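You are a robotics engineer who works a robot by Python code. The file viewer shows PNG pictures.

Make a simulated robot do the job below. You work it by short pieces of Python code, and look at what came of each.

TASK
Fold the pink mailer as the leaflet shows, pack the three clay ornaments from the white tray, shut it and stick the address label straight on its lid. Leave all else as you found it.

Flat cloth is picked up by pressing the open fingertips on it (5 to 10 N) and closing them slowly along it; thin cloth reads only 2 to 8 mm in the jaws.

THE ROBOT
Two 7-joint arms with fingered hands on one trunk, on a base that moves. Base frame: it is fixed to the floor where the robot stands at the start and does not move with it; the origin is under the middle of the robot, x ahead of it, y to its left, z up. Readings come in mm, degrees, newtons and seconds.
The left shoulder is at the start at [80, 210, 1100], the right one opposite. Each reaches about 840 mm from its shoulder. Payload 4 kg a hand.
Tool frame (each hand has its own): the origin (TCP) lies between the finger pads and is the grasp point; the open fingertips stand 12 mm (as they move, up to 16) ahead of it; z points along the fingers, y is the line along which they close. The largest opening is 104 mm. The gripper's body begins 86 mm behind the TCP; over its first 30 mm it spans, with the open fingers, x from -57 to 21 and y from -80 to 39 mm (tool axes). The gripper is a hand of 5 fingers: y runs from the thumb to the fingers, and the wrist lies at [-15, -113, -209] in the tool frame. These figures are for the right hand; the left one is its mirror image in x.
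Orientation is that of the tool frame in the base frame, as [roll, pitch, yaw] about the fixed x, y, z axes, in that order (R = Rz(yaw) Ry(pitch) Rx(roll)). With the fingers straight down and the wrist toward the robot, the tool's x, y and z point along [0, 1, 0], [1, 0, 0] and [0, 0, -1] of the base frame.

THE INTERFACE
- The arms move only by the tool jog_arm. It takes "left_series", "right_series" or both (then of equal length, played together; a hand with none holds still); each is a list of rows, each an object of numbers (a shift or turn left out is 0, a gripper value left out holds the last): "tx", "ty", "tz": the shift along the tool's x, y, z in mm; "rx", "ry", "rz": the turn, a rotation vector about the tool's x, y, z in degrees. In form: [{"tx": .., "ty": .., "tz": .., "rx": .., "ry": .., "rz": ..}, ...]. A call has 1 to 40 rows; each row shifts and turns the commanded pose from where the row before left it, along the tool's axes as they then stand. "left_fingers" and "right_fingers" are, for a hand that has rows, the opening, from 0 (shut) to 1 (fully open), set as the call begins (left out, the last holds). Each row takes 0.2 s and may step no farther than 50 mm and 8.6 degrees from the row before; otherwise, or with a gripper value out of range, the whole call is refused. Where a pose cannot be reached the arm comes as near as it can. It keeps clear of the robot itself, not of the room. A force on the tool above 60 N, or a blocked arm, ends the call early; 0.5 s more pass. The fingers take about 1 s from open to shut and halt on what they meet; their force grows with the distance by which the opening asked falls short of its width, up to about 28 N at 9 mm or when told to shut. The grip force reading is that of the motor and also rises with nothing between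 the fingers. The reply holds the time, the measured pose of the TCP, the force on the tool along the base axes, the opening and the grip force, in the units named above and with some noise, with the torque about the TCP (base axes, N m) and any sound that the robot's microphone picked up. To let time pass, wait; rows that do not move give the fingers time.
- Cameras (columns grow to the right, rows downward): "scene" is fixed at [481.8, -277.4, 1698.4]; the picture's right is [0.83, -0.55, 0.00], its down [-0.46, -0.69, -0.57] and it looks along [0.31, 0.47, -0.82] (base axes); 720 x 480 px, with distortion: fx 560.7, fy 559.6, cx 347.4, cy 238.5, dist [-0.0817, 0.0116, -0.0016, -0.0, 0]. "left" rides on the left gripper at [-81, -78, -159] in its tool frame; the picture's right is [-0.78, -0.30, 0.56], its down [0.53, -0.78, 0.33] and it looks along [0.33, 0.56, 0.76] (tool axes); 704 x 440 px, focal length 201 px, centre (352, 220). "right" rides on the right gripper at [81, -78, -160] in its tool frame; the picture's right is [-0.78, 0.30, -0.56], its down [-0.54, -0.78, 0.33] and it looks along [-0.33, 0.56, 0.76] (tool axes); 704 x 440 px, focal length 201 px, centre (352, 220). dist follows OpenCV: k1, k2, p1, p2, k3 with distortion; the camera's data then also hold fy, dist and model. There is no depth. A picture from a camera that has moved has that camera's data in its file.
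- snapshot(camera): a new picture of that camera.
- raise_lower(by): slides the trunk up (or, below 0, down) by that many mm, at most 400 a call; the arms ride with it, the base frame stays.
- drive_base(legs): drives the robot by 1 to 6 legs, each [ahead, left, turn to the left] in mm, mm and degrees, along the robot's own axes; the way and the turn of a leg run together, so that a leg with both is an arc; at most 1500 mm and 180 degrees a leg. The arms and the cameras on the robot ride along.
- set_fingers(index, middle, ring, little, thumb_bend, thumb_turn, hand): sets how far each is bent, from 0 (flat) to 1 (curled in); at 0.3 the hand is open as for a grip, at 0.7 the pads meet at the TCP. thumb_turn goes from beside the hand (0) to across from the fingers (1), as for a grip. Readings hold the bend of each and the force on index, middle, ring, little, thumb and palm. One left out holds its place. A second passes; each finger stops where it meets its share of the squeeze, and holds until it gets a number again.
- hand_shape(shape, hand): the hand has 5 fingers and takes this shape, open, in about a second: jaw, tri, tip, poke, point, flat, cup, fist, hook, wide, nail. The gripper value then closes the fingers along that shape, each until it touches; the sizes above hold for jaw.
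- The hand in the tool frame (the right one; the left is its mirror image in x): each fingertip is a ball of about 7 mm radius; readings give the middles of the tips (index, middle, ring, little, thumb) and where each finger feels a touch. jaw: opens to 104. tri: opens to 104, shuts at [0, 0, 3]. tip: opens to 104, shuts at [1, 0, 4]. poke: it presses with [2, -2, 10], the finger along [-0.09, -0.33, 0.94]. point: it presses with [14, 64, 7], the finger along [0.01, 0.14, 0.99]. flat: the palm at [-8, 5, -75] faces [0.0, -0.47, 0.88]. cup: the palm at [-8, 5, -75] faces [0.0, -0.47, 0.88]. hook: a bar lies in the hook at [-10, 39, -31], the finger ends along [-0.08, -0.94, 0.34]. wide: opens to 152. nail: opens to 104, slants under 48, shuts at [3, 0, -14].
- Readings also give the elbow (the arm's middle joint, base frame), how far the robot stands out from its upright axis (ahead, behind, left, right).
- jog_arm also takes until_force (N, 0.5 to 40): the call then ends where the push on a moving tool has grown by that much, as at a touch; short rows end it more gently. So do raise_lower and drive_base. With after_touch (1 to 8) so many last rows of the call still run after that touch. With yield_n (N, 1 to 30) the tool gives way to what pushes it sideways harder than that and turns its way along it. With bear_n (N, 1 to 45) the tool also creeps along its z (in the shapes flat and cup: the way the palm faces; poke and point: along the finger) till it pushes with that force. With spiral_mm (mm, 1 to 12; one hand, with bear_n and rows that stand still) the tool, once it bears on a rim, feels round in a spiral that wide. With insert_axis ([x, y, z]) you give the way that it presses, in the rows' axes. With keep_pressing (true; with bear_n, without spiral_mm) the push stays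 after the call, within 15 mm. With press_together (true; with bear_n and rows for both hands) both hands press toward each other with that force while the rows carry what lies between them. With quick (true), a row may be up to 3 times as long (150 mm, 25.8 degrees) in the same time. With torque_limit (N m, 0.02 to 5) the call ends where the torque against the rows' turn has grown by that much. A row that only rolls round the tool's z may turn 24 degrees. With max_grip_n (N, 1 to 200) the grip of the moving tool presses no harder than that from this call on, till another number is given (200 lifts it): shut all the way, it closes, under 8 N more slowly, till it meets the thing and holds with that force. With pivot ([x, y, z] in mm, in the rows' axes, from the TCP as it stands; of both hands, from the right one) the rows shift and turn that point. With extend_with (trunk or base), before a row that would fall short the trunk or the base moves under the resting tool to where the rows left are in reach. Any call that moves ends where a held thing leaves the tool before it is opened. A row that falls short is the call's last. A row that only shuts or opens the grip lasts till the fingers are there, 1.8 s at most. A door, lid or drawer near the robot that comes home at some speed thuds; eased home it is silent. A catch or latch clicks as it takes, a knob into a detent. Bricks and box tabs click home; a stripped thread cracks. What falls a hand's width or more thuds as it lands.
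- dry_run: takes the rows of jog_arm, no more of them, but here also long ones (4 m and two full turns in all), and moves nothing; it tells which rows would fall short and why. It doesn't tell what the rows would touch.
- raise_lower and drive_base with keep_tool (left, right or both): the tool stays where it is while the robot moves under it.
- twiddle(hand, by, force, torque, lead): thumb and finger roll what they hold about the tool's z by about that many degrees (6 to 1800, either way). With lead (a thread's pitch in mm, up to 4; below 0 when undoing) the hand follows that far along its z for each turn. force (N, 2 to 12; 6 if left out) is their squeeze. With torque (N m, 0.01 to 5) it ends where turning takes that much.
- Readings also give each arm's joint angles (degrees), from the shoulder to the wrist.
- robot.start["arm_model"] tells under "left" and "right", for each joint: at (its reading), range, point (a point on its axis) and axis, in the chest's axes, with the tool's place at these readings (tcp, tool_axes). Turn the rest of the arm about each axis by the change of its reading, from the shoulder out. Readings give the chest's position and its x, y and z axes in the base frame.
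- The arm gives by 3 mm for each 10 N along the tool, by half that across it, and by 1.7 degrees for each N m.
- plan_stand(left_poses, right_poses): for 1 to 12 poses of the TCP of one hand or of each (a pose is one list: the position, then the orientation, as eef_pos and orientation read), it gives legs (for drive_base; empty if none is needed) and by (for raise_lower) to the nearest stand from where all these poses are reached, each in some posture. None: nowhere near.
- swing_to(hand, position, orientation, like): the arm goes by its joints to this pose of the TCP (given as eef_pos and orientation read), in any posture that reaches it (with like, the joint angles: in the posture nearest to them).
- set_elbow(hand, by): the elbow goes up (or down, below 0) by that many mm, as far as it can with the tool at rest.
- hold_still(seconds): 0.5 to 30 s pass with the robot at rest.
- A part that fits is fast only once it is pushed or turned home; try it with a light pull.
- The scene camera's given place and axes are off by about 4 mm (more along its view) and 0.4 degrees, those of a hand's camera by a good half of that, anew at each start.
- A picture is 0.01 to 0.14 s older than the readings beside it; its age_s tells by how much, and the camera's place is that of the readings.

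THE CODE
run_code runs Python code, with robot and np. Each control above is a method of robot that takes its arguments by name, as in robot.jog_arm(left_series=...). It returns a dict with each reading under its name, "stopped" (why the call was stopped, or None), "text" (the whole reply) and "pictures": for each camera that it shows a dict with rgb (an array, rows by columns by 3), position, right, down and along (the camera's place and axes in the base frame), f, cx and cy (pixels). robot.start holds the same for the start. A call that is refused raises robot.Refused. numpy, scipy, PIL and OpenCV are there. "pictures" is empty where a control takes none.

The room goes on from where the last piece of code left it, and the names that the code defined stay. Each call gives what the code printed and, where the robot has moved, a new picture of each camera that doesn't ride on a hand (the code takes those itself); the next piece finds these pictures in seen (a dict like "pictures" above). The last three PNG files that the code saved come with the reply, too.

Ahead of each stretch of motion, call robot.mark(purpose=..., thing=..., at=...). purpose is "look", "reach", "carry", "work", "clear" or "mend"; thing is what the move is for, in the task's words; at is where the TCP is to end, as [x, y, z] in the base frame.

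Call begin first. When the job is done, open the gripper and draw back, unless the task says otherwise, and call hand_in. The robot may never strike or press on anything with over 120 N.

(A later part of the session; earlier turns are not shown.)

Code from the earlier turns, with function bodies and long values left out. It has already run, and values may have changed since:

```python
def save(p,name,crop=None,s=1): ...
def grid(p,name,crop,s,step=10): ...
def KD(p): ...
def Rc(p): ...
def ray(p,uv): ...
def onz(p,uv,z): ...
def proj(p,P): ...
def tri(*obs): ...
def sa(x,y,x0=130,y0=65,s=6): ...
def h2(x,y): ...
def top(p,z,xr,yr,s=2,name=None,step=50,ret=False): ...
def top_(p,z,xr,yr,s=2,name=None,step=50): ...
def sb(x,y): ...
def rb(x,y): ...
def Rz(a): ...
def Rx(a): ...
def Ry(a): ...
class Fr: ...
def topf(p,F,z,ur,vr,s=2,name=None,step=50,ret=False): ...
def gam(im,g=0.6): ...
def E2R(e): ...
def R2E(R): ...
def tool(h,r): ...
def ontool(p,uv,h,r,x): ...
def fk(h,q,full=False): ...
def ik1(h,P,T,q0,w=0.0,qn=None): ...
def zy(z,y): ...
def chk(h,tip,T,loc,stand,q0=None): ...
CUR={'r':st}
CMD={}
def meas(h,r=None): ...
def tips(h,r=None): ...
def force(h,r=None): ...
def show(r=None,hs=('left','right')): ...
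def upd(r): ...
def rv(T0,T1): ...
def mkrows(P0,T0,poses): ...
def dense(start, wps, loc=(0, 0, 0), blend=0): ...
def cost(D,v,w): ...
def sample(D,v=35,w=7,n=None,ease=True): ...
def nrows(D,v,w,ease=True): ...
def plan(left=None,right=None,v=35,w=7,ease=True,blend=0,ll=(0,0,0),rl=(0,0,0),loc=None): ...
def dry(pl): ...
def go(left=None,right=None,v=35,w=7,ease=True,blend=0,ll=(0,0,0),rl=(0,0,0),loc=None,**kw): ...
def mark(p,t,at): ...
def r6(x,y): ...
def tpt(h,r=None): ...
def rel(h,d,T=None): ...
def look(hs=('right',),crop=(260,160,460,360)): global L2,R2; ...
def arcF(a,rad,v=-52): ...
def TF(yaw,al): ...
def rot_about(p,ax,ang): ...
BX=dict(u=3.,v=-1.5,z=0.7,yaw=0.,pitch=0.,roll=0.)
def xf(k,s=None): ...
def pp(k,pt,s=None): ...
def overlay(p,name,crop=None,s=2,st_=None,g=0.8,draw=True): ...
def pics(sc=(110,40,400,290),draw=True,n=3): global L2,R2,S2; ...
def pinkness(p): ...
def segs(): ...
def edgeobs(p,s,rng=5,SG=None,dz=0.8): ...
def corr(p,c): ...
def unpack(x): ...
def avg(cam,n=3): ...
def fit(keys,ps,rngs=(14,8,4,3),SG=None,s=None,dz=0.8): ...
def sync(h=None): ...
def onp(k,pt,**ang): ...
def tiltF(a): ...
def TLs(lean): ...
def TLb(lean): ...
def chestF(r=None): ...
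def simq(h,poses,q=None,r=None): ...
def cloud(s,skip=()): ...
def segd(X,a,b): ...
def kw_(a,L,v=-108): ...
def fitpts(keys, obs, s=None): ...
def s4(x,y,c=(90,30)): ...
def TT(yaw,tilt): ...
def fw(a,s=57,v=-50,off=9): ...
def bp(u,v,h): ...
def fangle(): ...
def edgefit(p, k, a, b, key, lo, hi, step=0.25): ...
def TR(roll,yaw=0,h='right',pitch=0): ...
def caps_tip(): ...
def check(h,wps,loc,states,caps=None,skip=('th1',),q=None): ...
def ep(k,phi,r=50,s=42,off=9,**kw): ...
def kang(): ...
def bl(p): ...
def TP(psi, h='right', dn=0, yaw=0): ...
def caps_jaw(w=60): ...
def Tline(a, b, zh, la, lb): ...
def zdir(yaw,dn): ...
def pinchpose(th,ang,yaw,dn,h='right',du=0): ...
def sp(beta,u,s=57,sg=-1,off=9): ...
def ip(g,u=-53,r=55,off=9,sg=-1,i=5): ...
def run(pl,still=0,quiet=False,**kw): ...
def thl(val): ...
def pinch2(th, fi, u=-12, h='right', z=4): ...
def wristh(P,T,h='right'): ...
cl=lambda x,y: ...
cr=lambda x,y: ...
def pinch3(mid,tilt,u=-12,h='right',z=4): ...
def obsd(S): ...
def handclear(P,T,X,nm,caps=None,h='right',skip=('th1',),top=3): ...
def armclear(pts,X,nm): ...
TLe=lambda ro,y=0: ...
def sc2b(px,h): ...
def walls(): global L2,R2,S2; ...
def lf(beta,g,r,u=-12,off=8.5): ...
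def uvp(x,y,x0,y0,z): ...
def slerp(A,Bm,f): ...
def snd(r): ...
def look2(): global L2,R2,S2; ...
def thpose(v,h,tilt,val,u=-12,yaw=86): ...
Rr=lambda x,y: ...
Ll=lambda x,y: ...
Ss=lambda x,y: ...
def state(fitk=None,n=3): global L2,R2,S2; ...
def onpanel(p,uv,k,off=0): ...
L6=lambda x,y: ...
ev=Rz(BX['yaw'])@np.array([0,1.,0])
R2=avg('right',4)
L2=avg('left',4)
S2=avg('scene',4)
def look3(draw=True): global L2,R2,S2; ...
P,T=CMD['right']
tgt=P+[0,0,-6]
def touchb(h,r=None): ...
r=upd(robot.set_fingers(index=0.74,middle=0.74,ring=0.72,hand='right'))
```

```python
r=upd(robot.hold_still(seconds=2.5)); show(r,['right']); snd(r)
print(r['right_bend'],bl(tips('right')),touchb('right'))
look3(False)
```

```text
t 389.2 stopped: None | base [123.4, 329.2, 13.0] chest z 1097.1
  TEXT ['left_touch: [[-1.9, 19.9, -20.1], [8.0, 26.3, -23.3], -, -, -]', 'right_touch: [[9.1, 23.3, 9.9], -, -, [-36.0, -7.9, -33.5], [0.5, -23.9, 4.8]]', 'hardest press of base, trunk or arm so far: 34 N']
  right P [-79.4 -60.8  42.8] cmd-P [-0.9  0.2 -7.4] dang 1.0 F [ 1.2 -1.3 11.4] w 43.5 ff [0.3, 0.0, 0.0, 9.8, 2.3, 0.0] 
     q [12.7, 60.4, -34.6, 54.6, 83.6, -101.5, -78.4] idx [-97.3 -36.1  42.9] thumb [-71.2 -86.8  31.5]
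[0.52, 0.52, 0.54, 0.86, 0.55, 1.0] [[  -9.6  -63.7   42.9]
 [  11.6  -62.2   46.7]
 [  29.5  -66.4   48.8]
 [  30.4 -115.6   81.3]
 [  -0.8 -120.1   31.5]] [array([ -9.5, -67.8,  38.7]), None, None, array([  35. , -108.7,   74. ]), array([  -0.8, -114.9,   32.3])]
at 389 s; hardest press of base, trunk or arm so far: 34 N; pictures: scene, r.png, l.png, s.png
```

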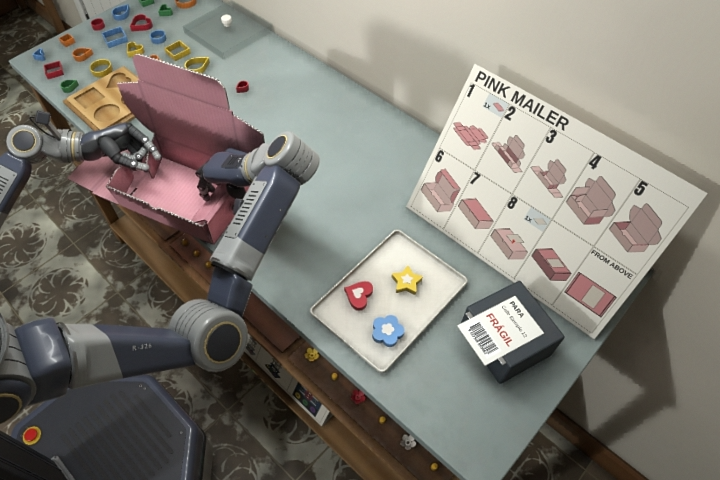

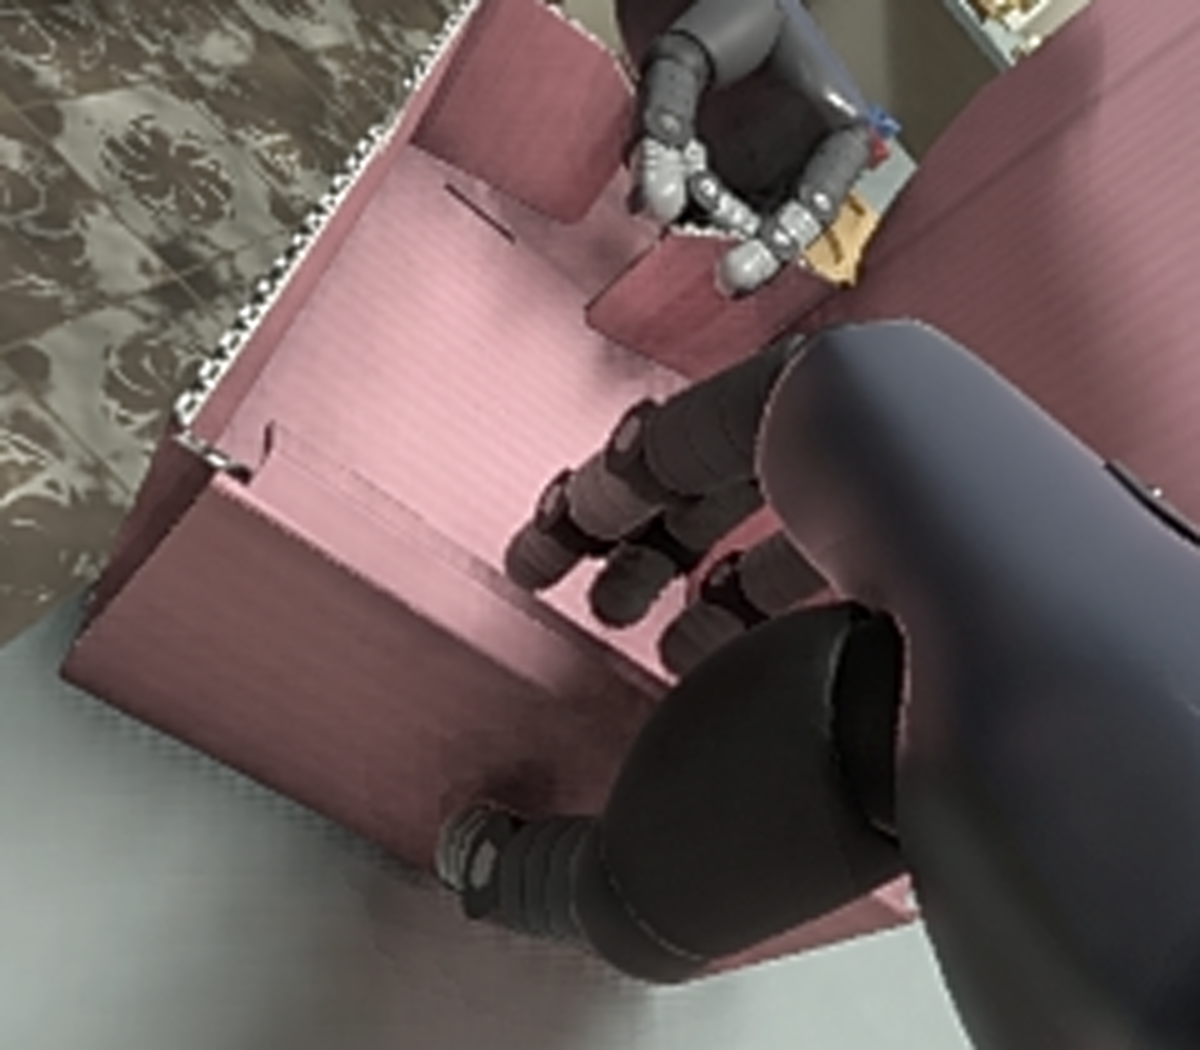

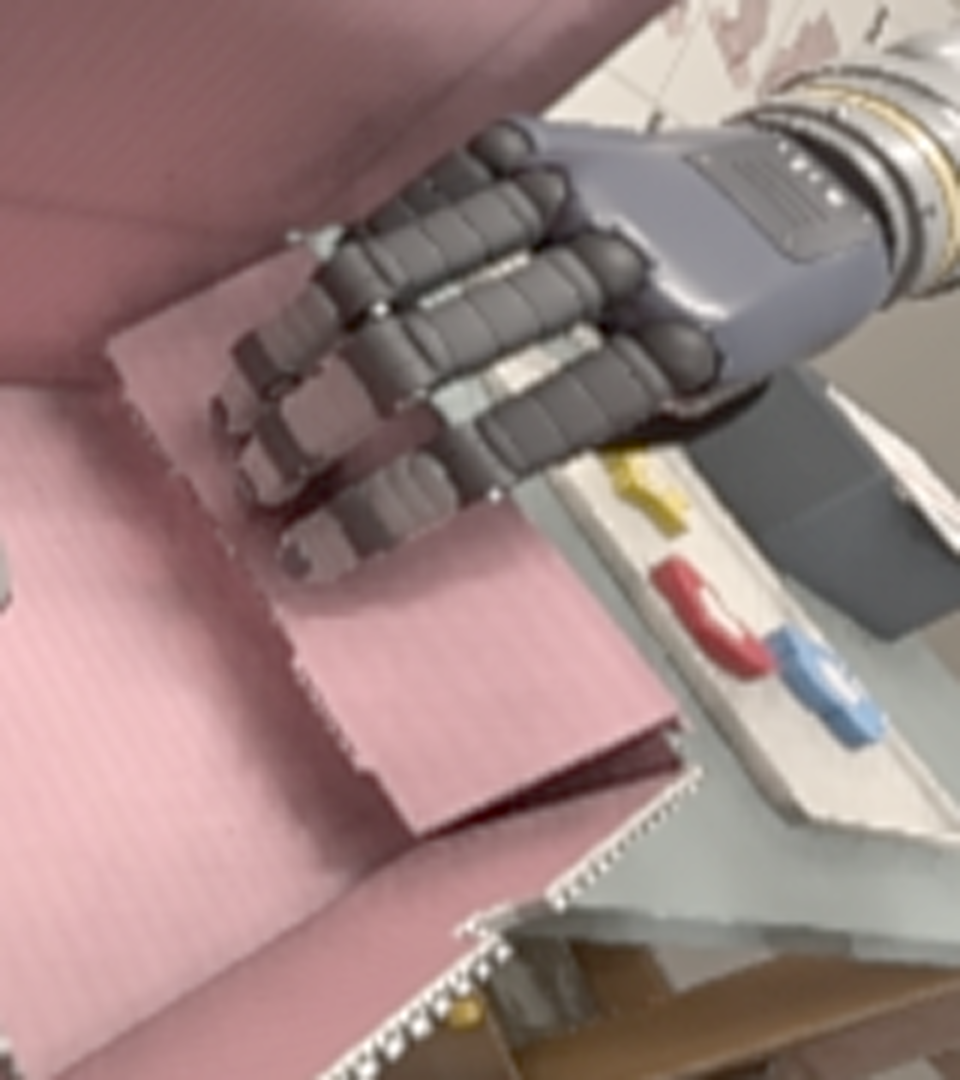

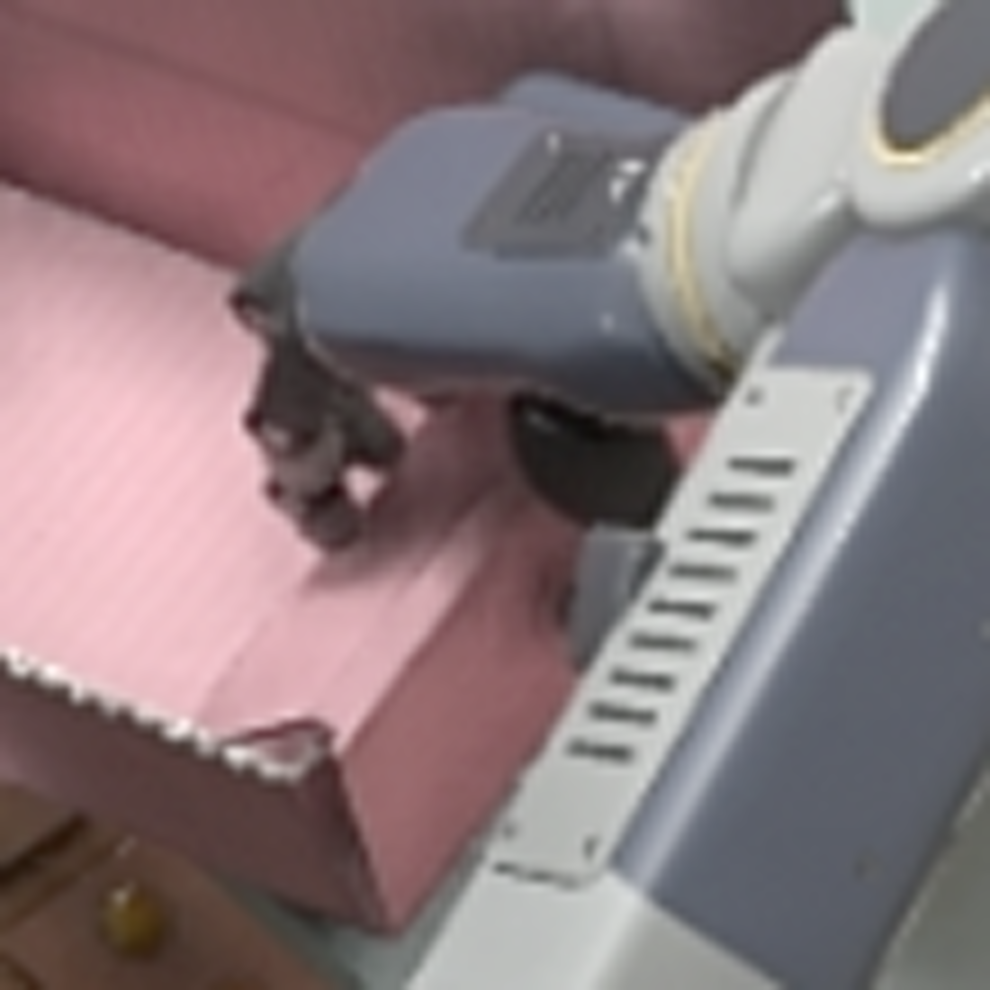

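```python
P,T=CMD['right']
r=go(right=[(P+[0,0,-1],T)],v=2,ease=False,max_grip_n=200,quiet=True); snd(r); print(r['right_bend'],r['right_finger forces'])
r=upd(robot.set_fingers(index=0.70,middle=0.70,ring=0.68,hand='right')); show(r,['right']); snd(r)
print(r['right_bend'],bl(tips('right')),touchb('right'))
look3(False)
```

```text
[0.71, 0.68, 0.7, 0.87, 0.54, 1.0] [2.1, 0.0, 0.0, 13.9, 3.0, 0.0]
t 390.8 stopped: None | base [123.4, 329.1, 13.0] chest z 1097.1
  TEXT ['left_touch: [[-2.4, 19.7, -19.9], [8.4, 26.6, -23.7], -, -, -]', 'right_touch: [-, [-12.6, 1.2, 7.2], -, [-36.6, -7.8, -34.0], [-2.0, -23.9, 4.9]]', 'hardest press of base, trunk or arm so far: 34 N']
  right P [-78.9 -60.7  42.4] cmd-P [-1.5  0.1 -8. ] dang 1.3 F [-0.2 -0.4 15. ] w 25.2 ff [0.0, 1.4, 0.0, 12.4, 1.9, 0.0] 
     q [12.7, 60.3, -34.6, 54.6, 83.6, -101.4, -78.7] idx [-87.2 -51.7  42. ] thumb [-69.7 -86.2  31.4]
[0.69, 0.69, 0.67, 0.86, 0.58, 1.0] [[  -4.9  -81.7   42. ]
 [  12.3  -84.4   38.6]
 [  26.5  -82.7   45.6]
 [  32.1 -116.2   80.8]
 [   0.8 -120.    31.4]] [None, array([ 12.8, -90. ,  36. ]), None, array([  35.9, -108.8,   74.3]), array([   2.3, -114.9,   31.9])]
at 391 s; hardest press of base, trunk or arm so far: 34 N; pictures: scene, r.png, l.png, s.png
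```

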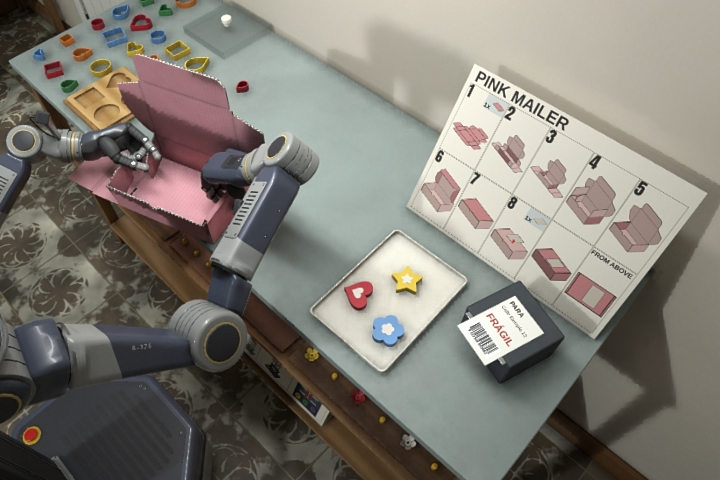

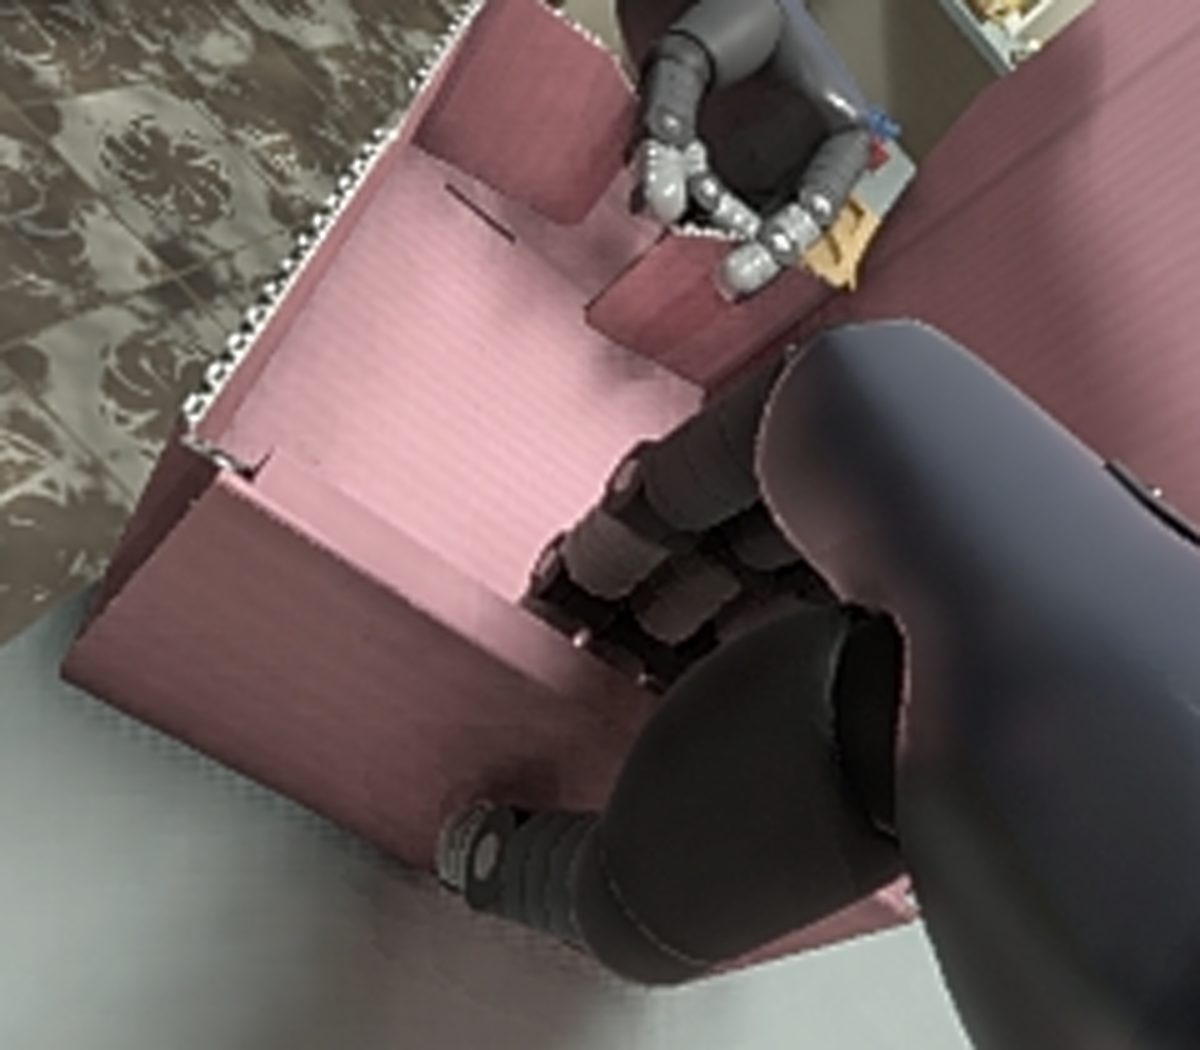

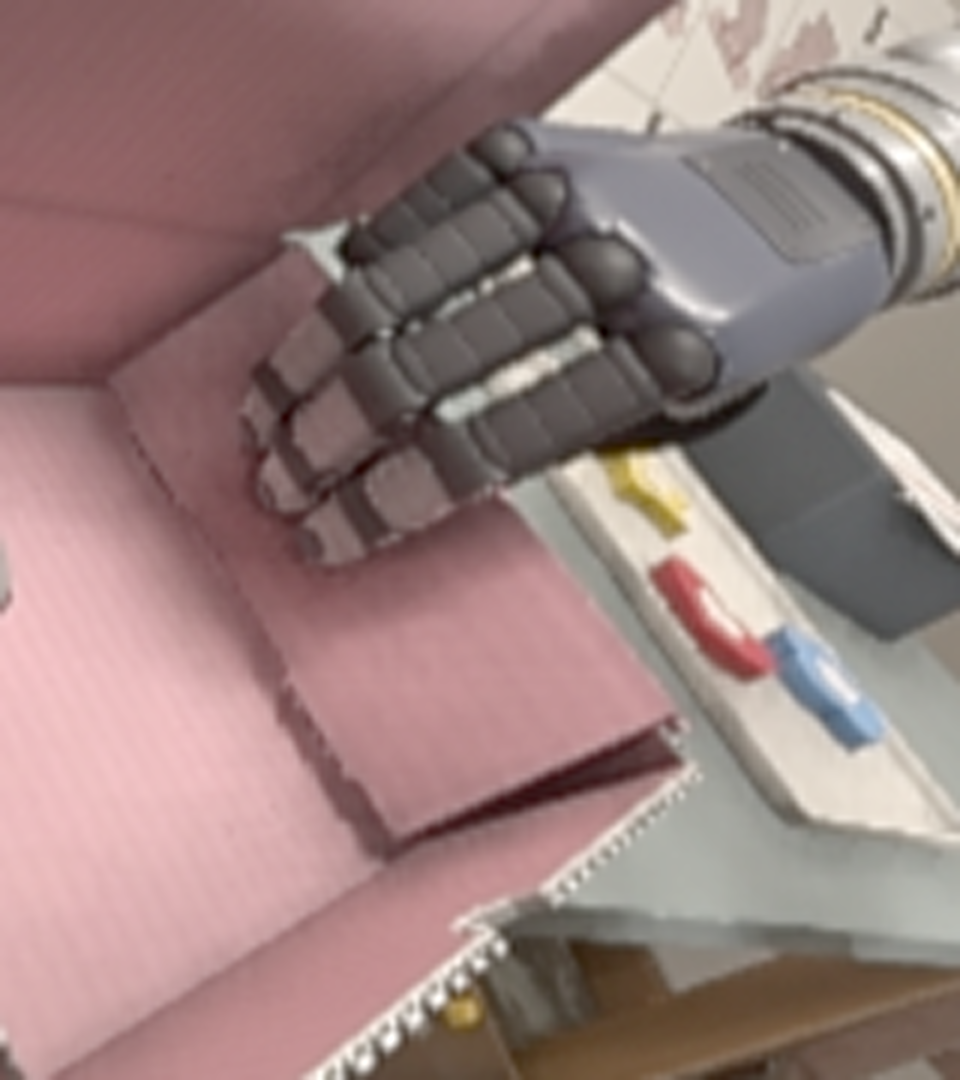

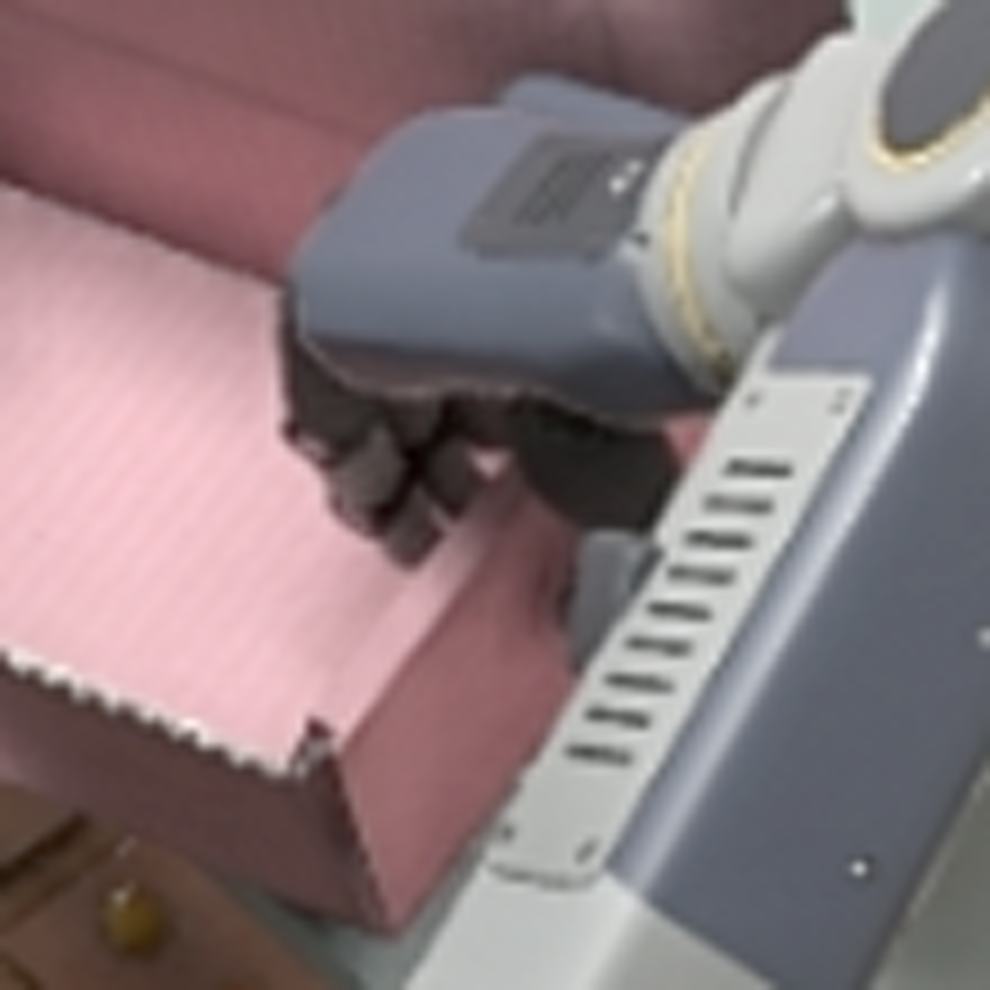

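```python
r=upd(robot.set_fingers(index=0.785,middle=0.785,ring=0.76,hand='right')); show(r,['right']); snd(r)
print(r['right_bend'],bl(tips('right')),touchb('right'))
look3(False)
```

```text
t 392.1 stopped: None | base [123.4, 329.2, 13.0] chest z 1097.6
  TEXT ['left_touch: [[-1.9, 20.2, -20.2], [7.4, 26.1, -22.5], -, -, -]', 'right_touch: [[2.7, -7.5, -1.9], [-8.9, -6.3, -2.1], [-25.6, -8.1, -10.2], [-34.6, -10.2, -35.3], [-0.7, -26.2, 4.6]]', 'hardest press of base, trunk or arm so far: 34 N']
  right P [-80.5 -58.3  40.7] cmd-P [ 0.1 -2.3 -6.3] dang 1.1 F [ 0.   2.8 12.4] w 14.4 ff [6.6, 1.6, 3.2, 10.5, 4.7, 0.1] 
     q [12.5, 60.3, -34.7, 54.5, 83.6, -101.3, -78.6] idx [-81.7 -62.6  41.8] thumb [-70.9 -86.9  30.1]
[0.74, 0.74, 0.75, 0.87, 0.58, 1.0] [[  -3.2  -93.8   41.8]
 [   9.1  -92.9   40.5]
 [  25.8  -95.3   50.4]
 [  31.2 -113.9   79.7]
 [  -0.6 -120.3   30.1]] [array([ -3.4, -97.9,  40.7]), array([  8.2, -96.7,  41.4]), array([  24.8, -100.4,   49.1]), array([  33.4, -108.5,   73.1]), array([   0.3, -114.4,   29.9])]
at 392 s; hardest press of base, trunk or arm so far: 34 N; pictures: scene, r.png, l.png, s.png
```

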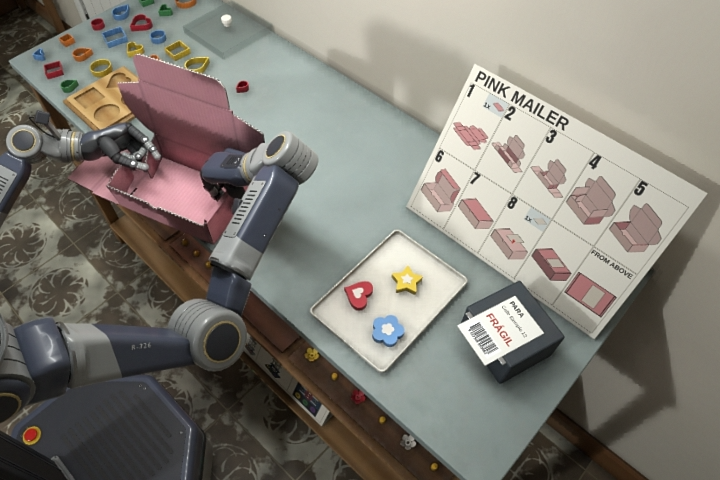

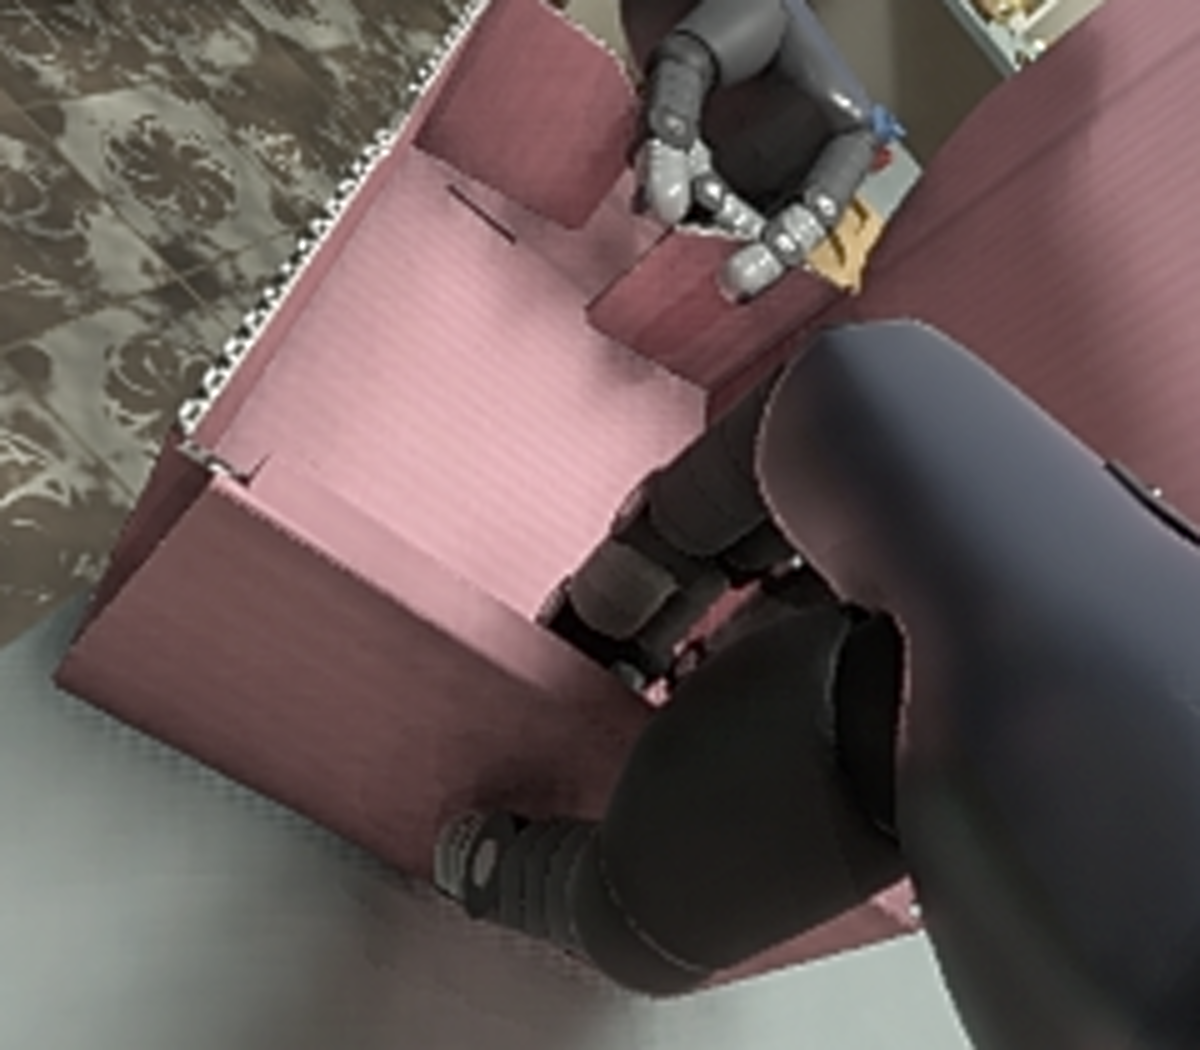

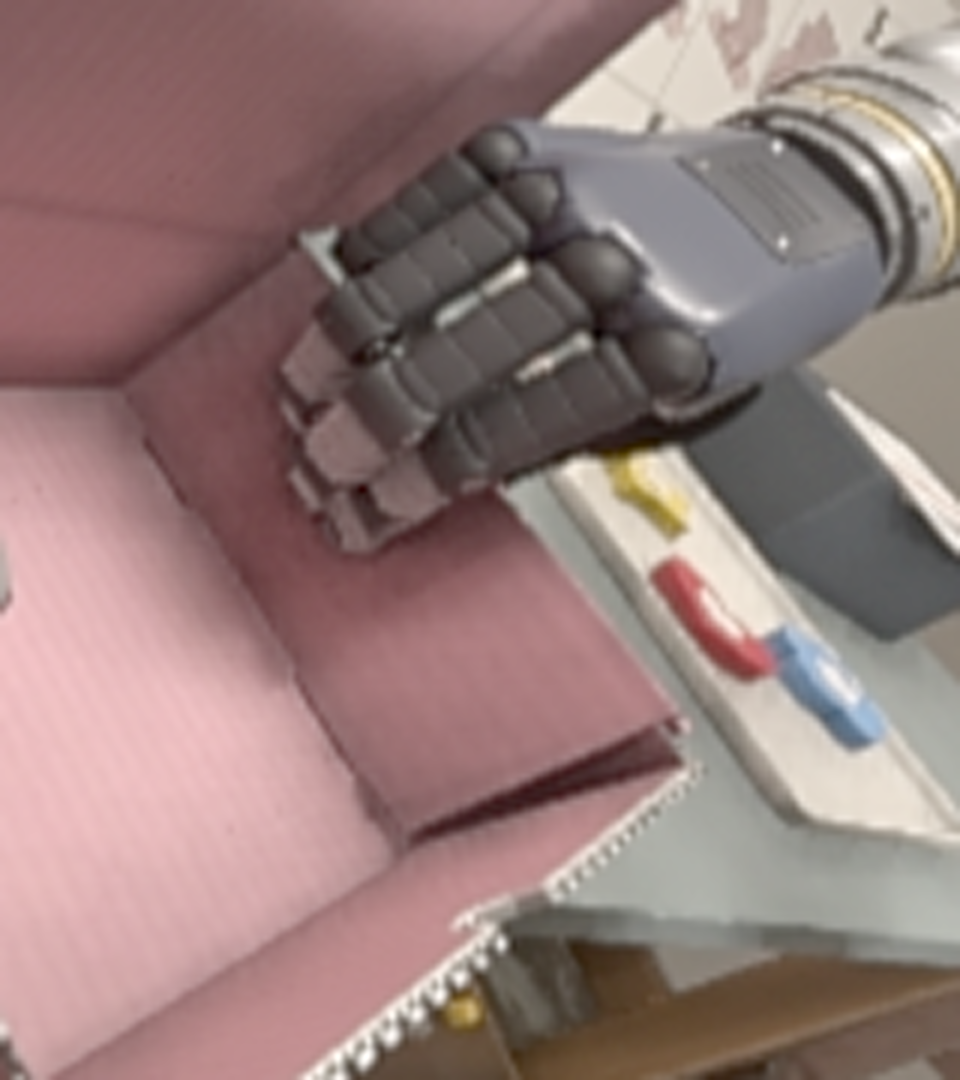

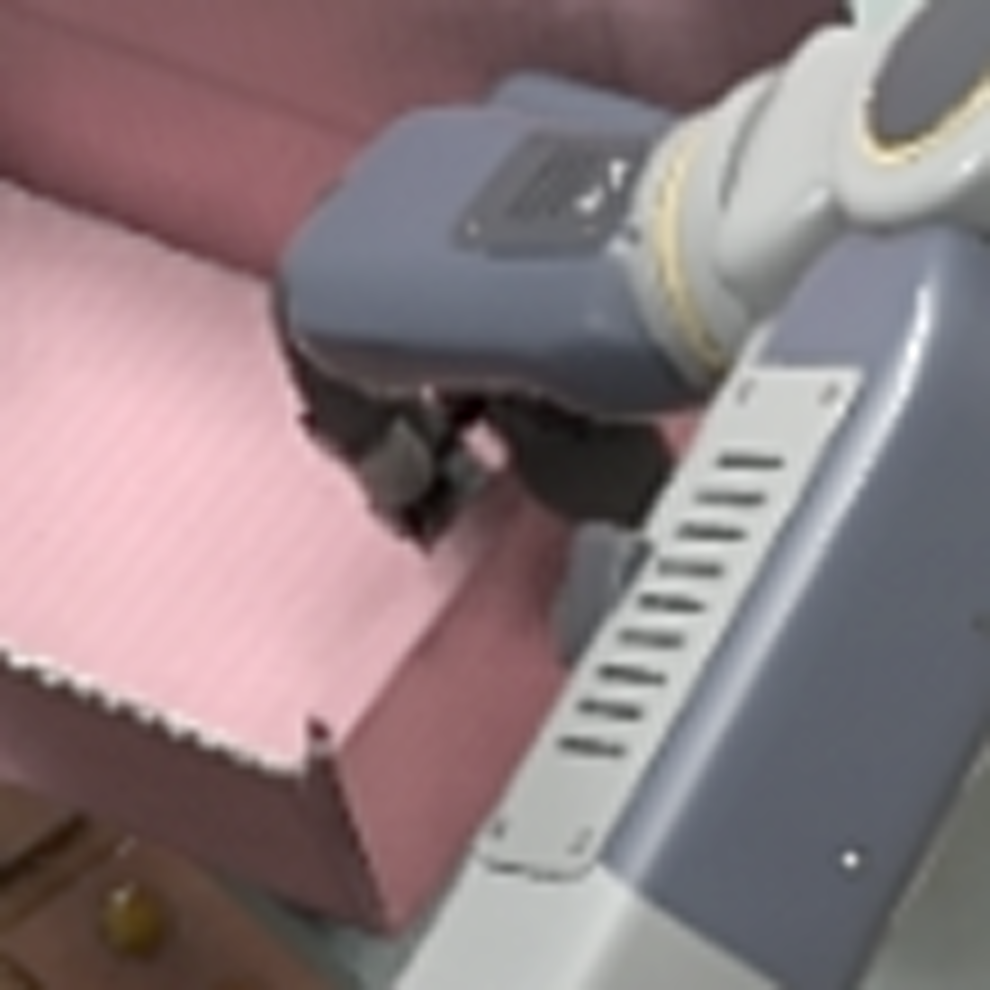

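```python
BX.update(oR=90,rR=85,iR=83,F=83.5)
L2=avg('left',16)
overlay(L2,'l.png',(390,235,465,330),12,g=0.5,draw=False)
overlay(L2,'l2.png',(390,235,465,330),12,g=0.5,draw=True)
```

```text
at 392 s; hardest press of base, trunk or arm so far: 34 N; pictures: l.png, l2.png
```

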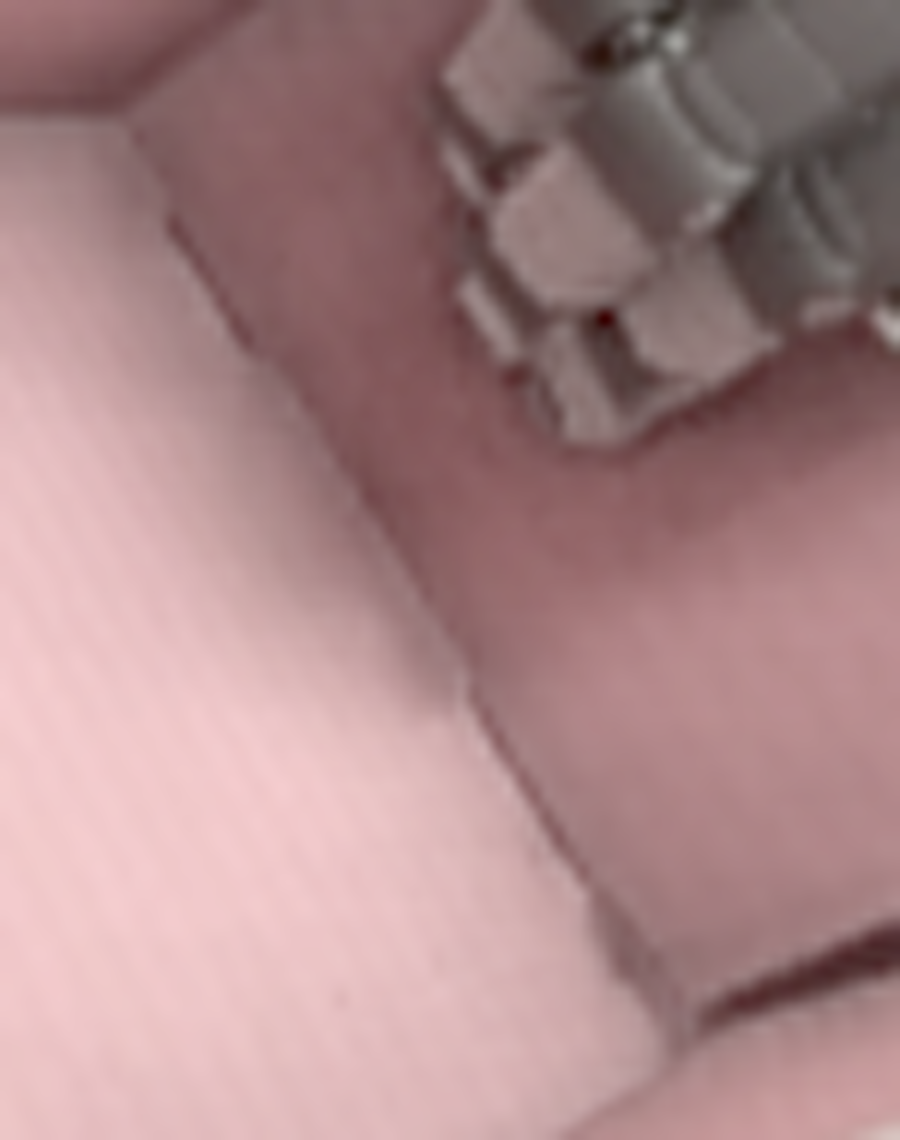

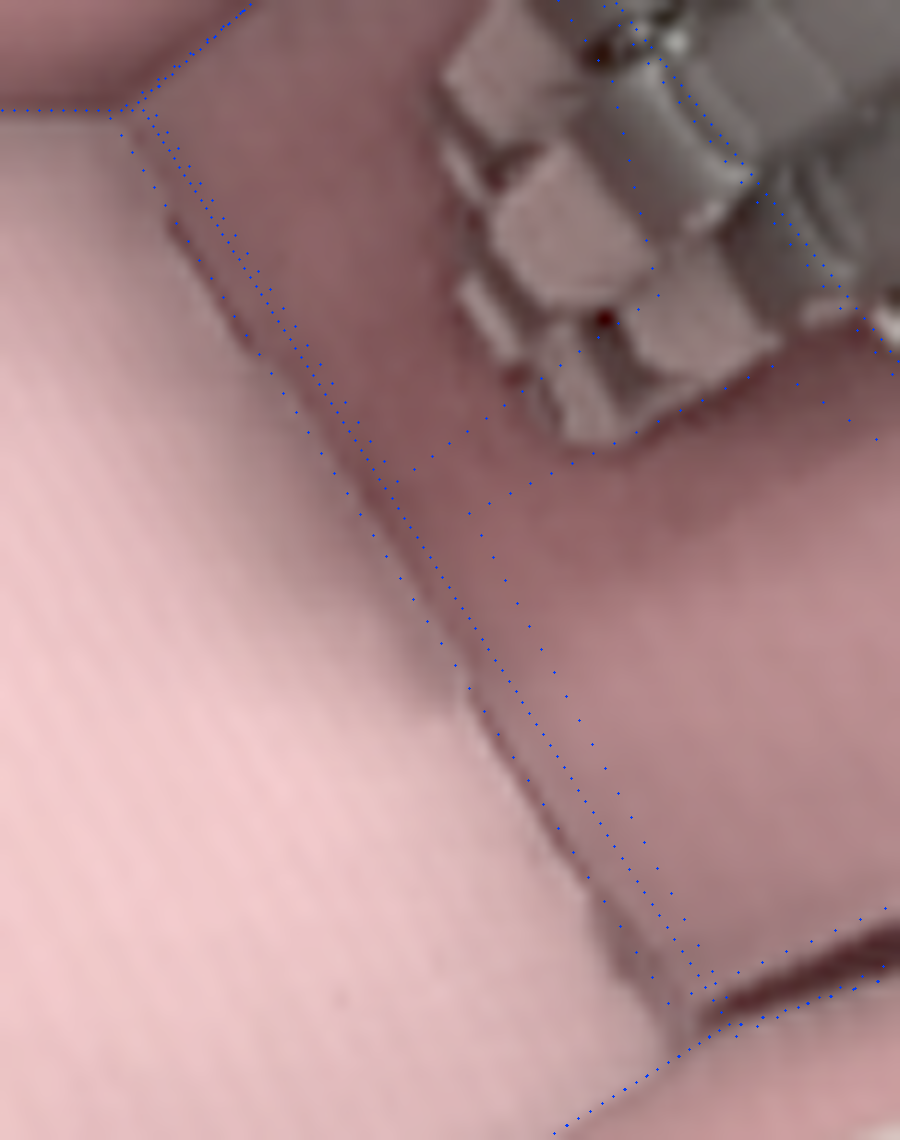

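```python
P,T=CMD['right']
r=go(right=[(P+[0,0,3.5],T)],v=1.2,ease=False,still=2); snd(r)
print(r['right_bend'],bl(tips('right')),touchb('right'))
look3(False)
```

```text
t 393.6 stopped: None | base [123.4, 329.1, 13.0] chest z 1096.4
  TEXT ['left_touch: [[-2.1, 18.2, -21.4], [8.7, 25.5, -23.6], -, -, -]', 'right_touch: [[4.4, -9.7, -4.1], -, [-26.1, -9.7, -11.5], [-34.2, -12.5, -34.7], [-0.5, -27.5, 4.3]]', "right joints allow a turn about the tool's z of: [150.0, -40.0]", 'hardest press of base, trunk or arm so far: 34 N']
  right P [-81.7 -59.4  41.3] cmd-P [ 1.3 -1.3 -3.4] dang 0.7 F [-0.7  0.7  7.4] w 13.8 ff [7.7, 0.1, 0.9, 4.5, 5.0, 0.1] 
     q [12.5, 60.3, -34.6, 54.6, 83.6, -101.5, -78.0] idx [-83.2 -66.8  42.2] thumb [-70.8 -88.1  31. ]
[0.75, 0.74, 0.76, 0.86, 0.58, 1.0] [[  -5.9  -97.3   42.2]
 [   6.4  -94.1   43.3]
 [  24.4  -98.4   50.7]
 [  29.8 -113.5   78.9]
 [  -0.9 -121.5   31. ]] [array([  -6.6, -101.2,   42.9]), None, array([  23.9, -103. ,   50.4]), array([  31.7, -111.3,   72.4]), array([  -1.5, -116.4,   30.5])]
at 394 s; hardest press of base, trunk or arm so far: 34 N; pictures: scene, r.png, l.png, s.png
```

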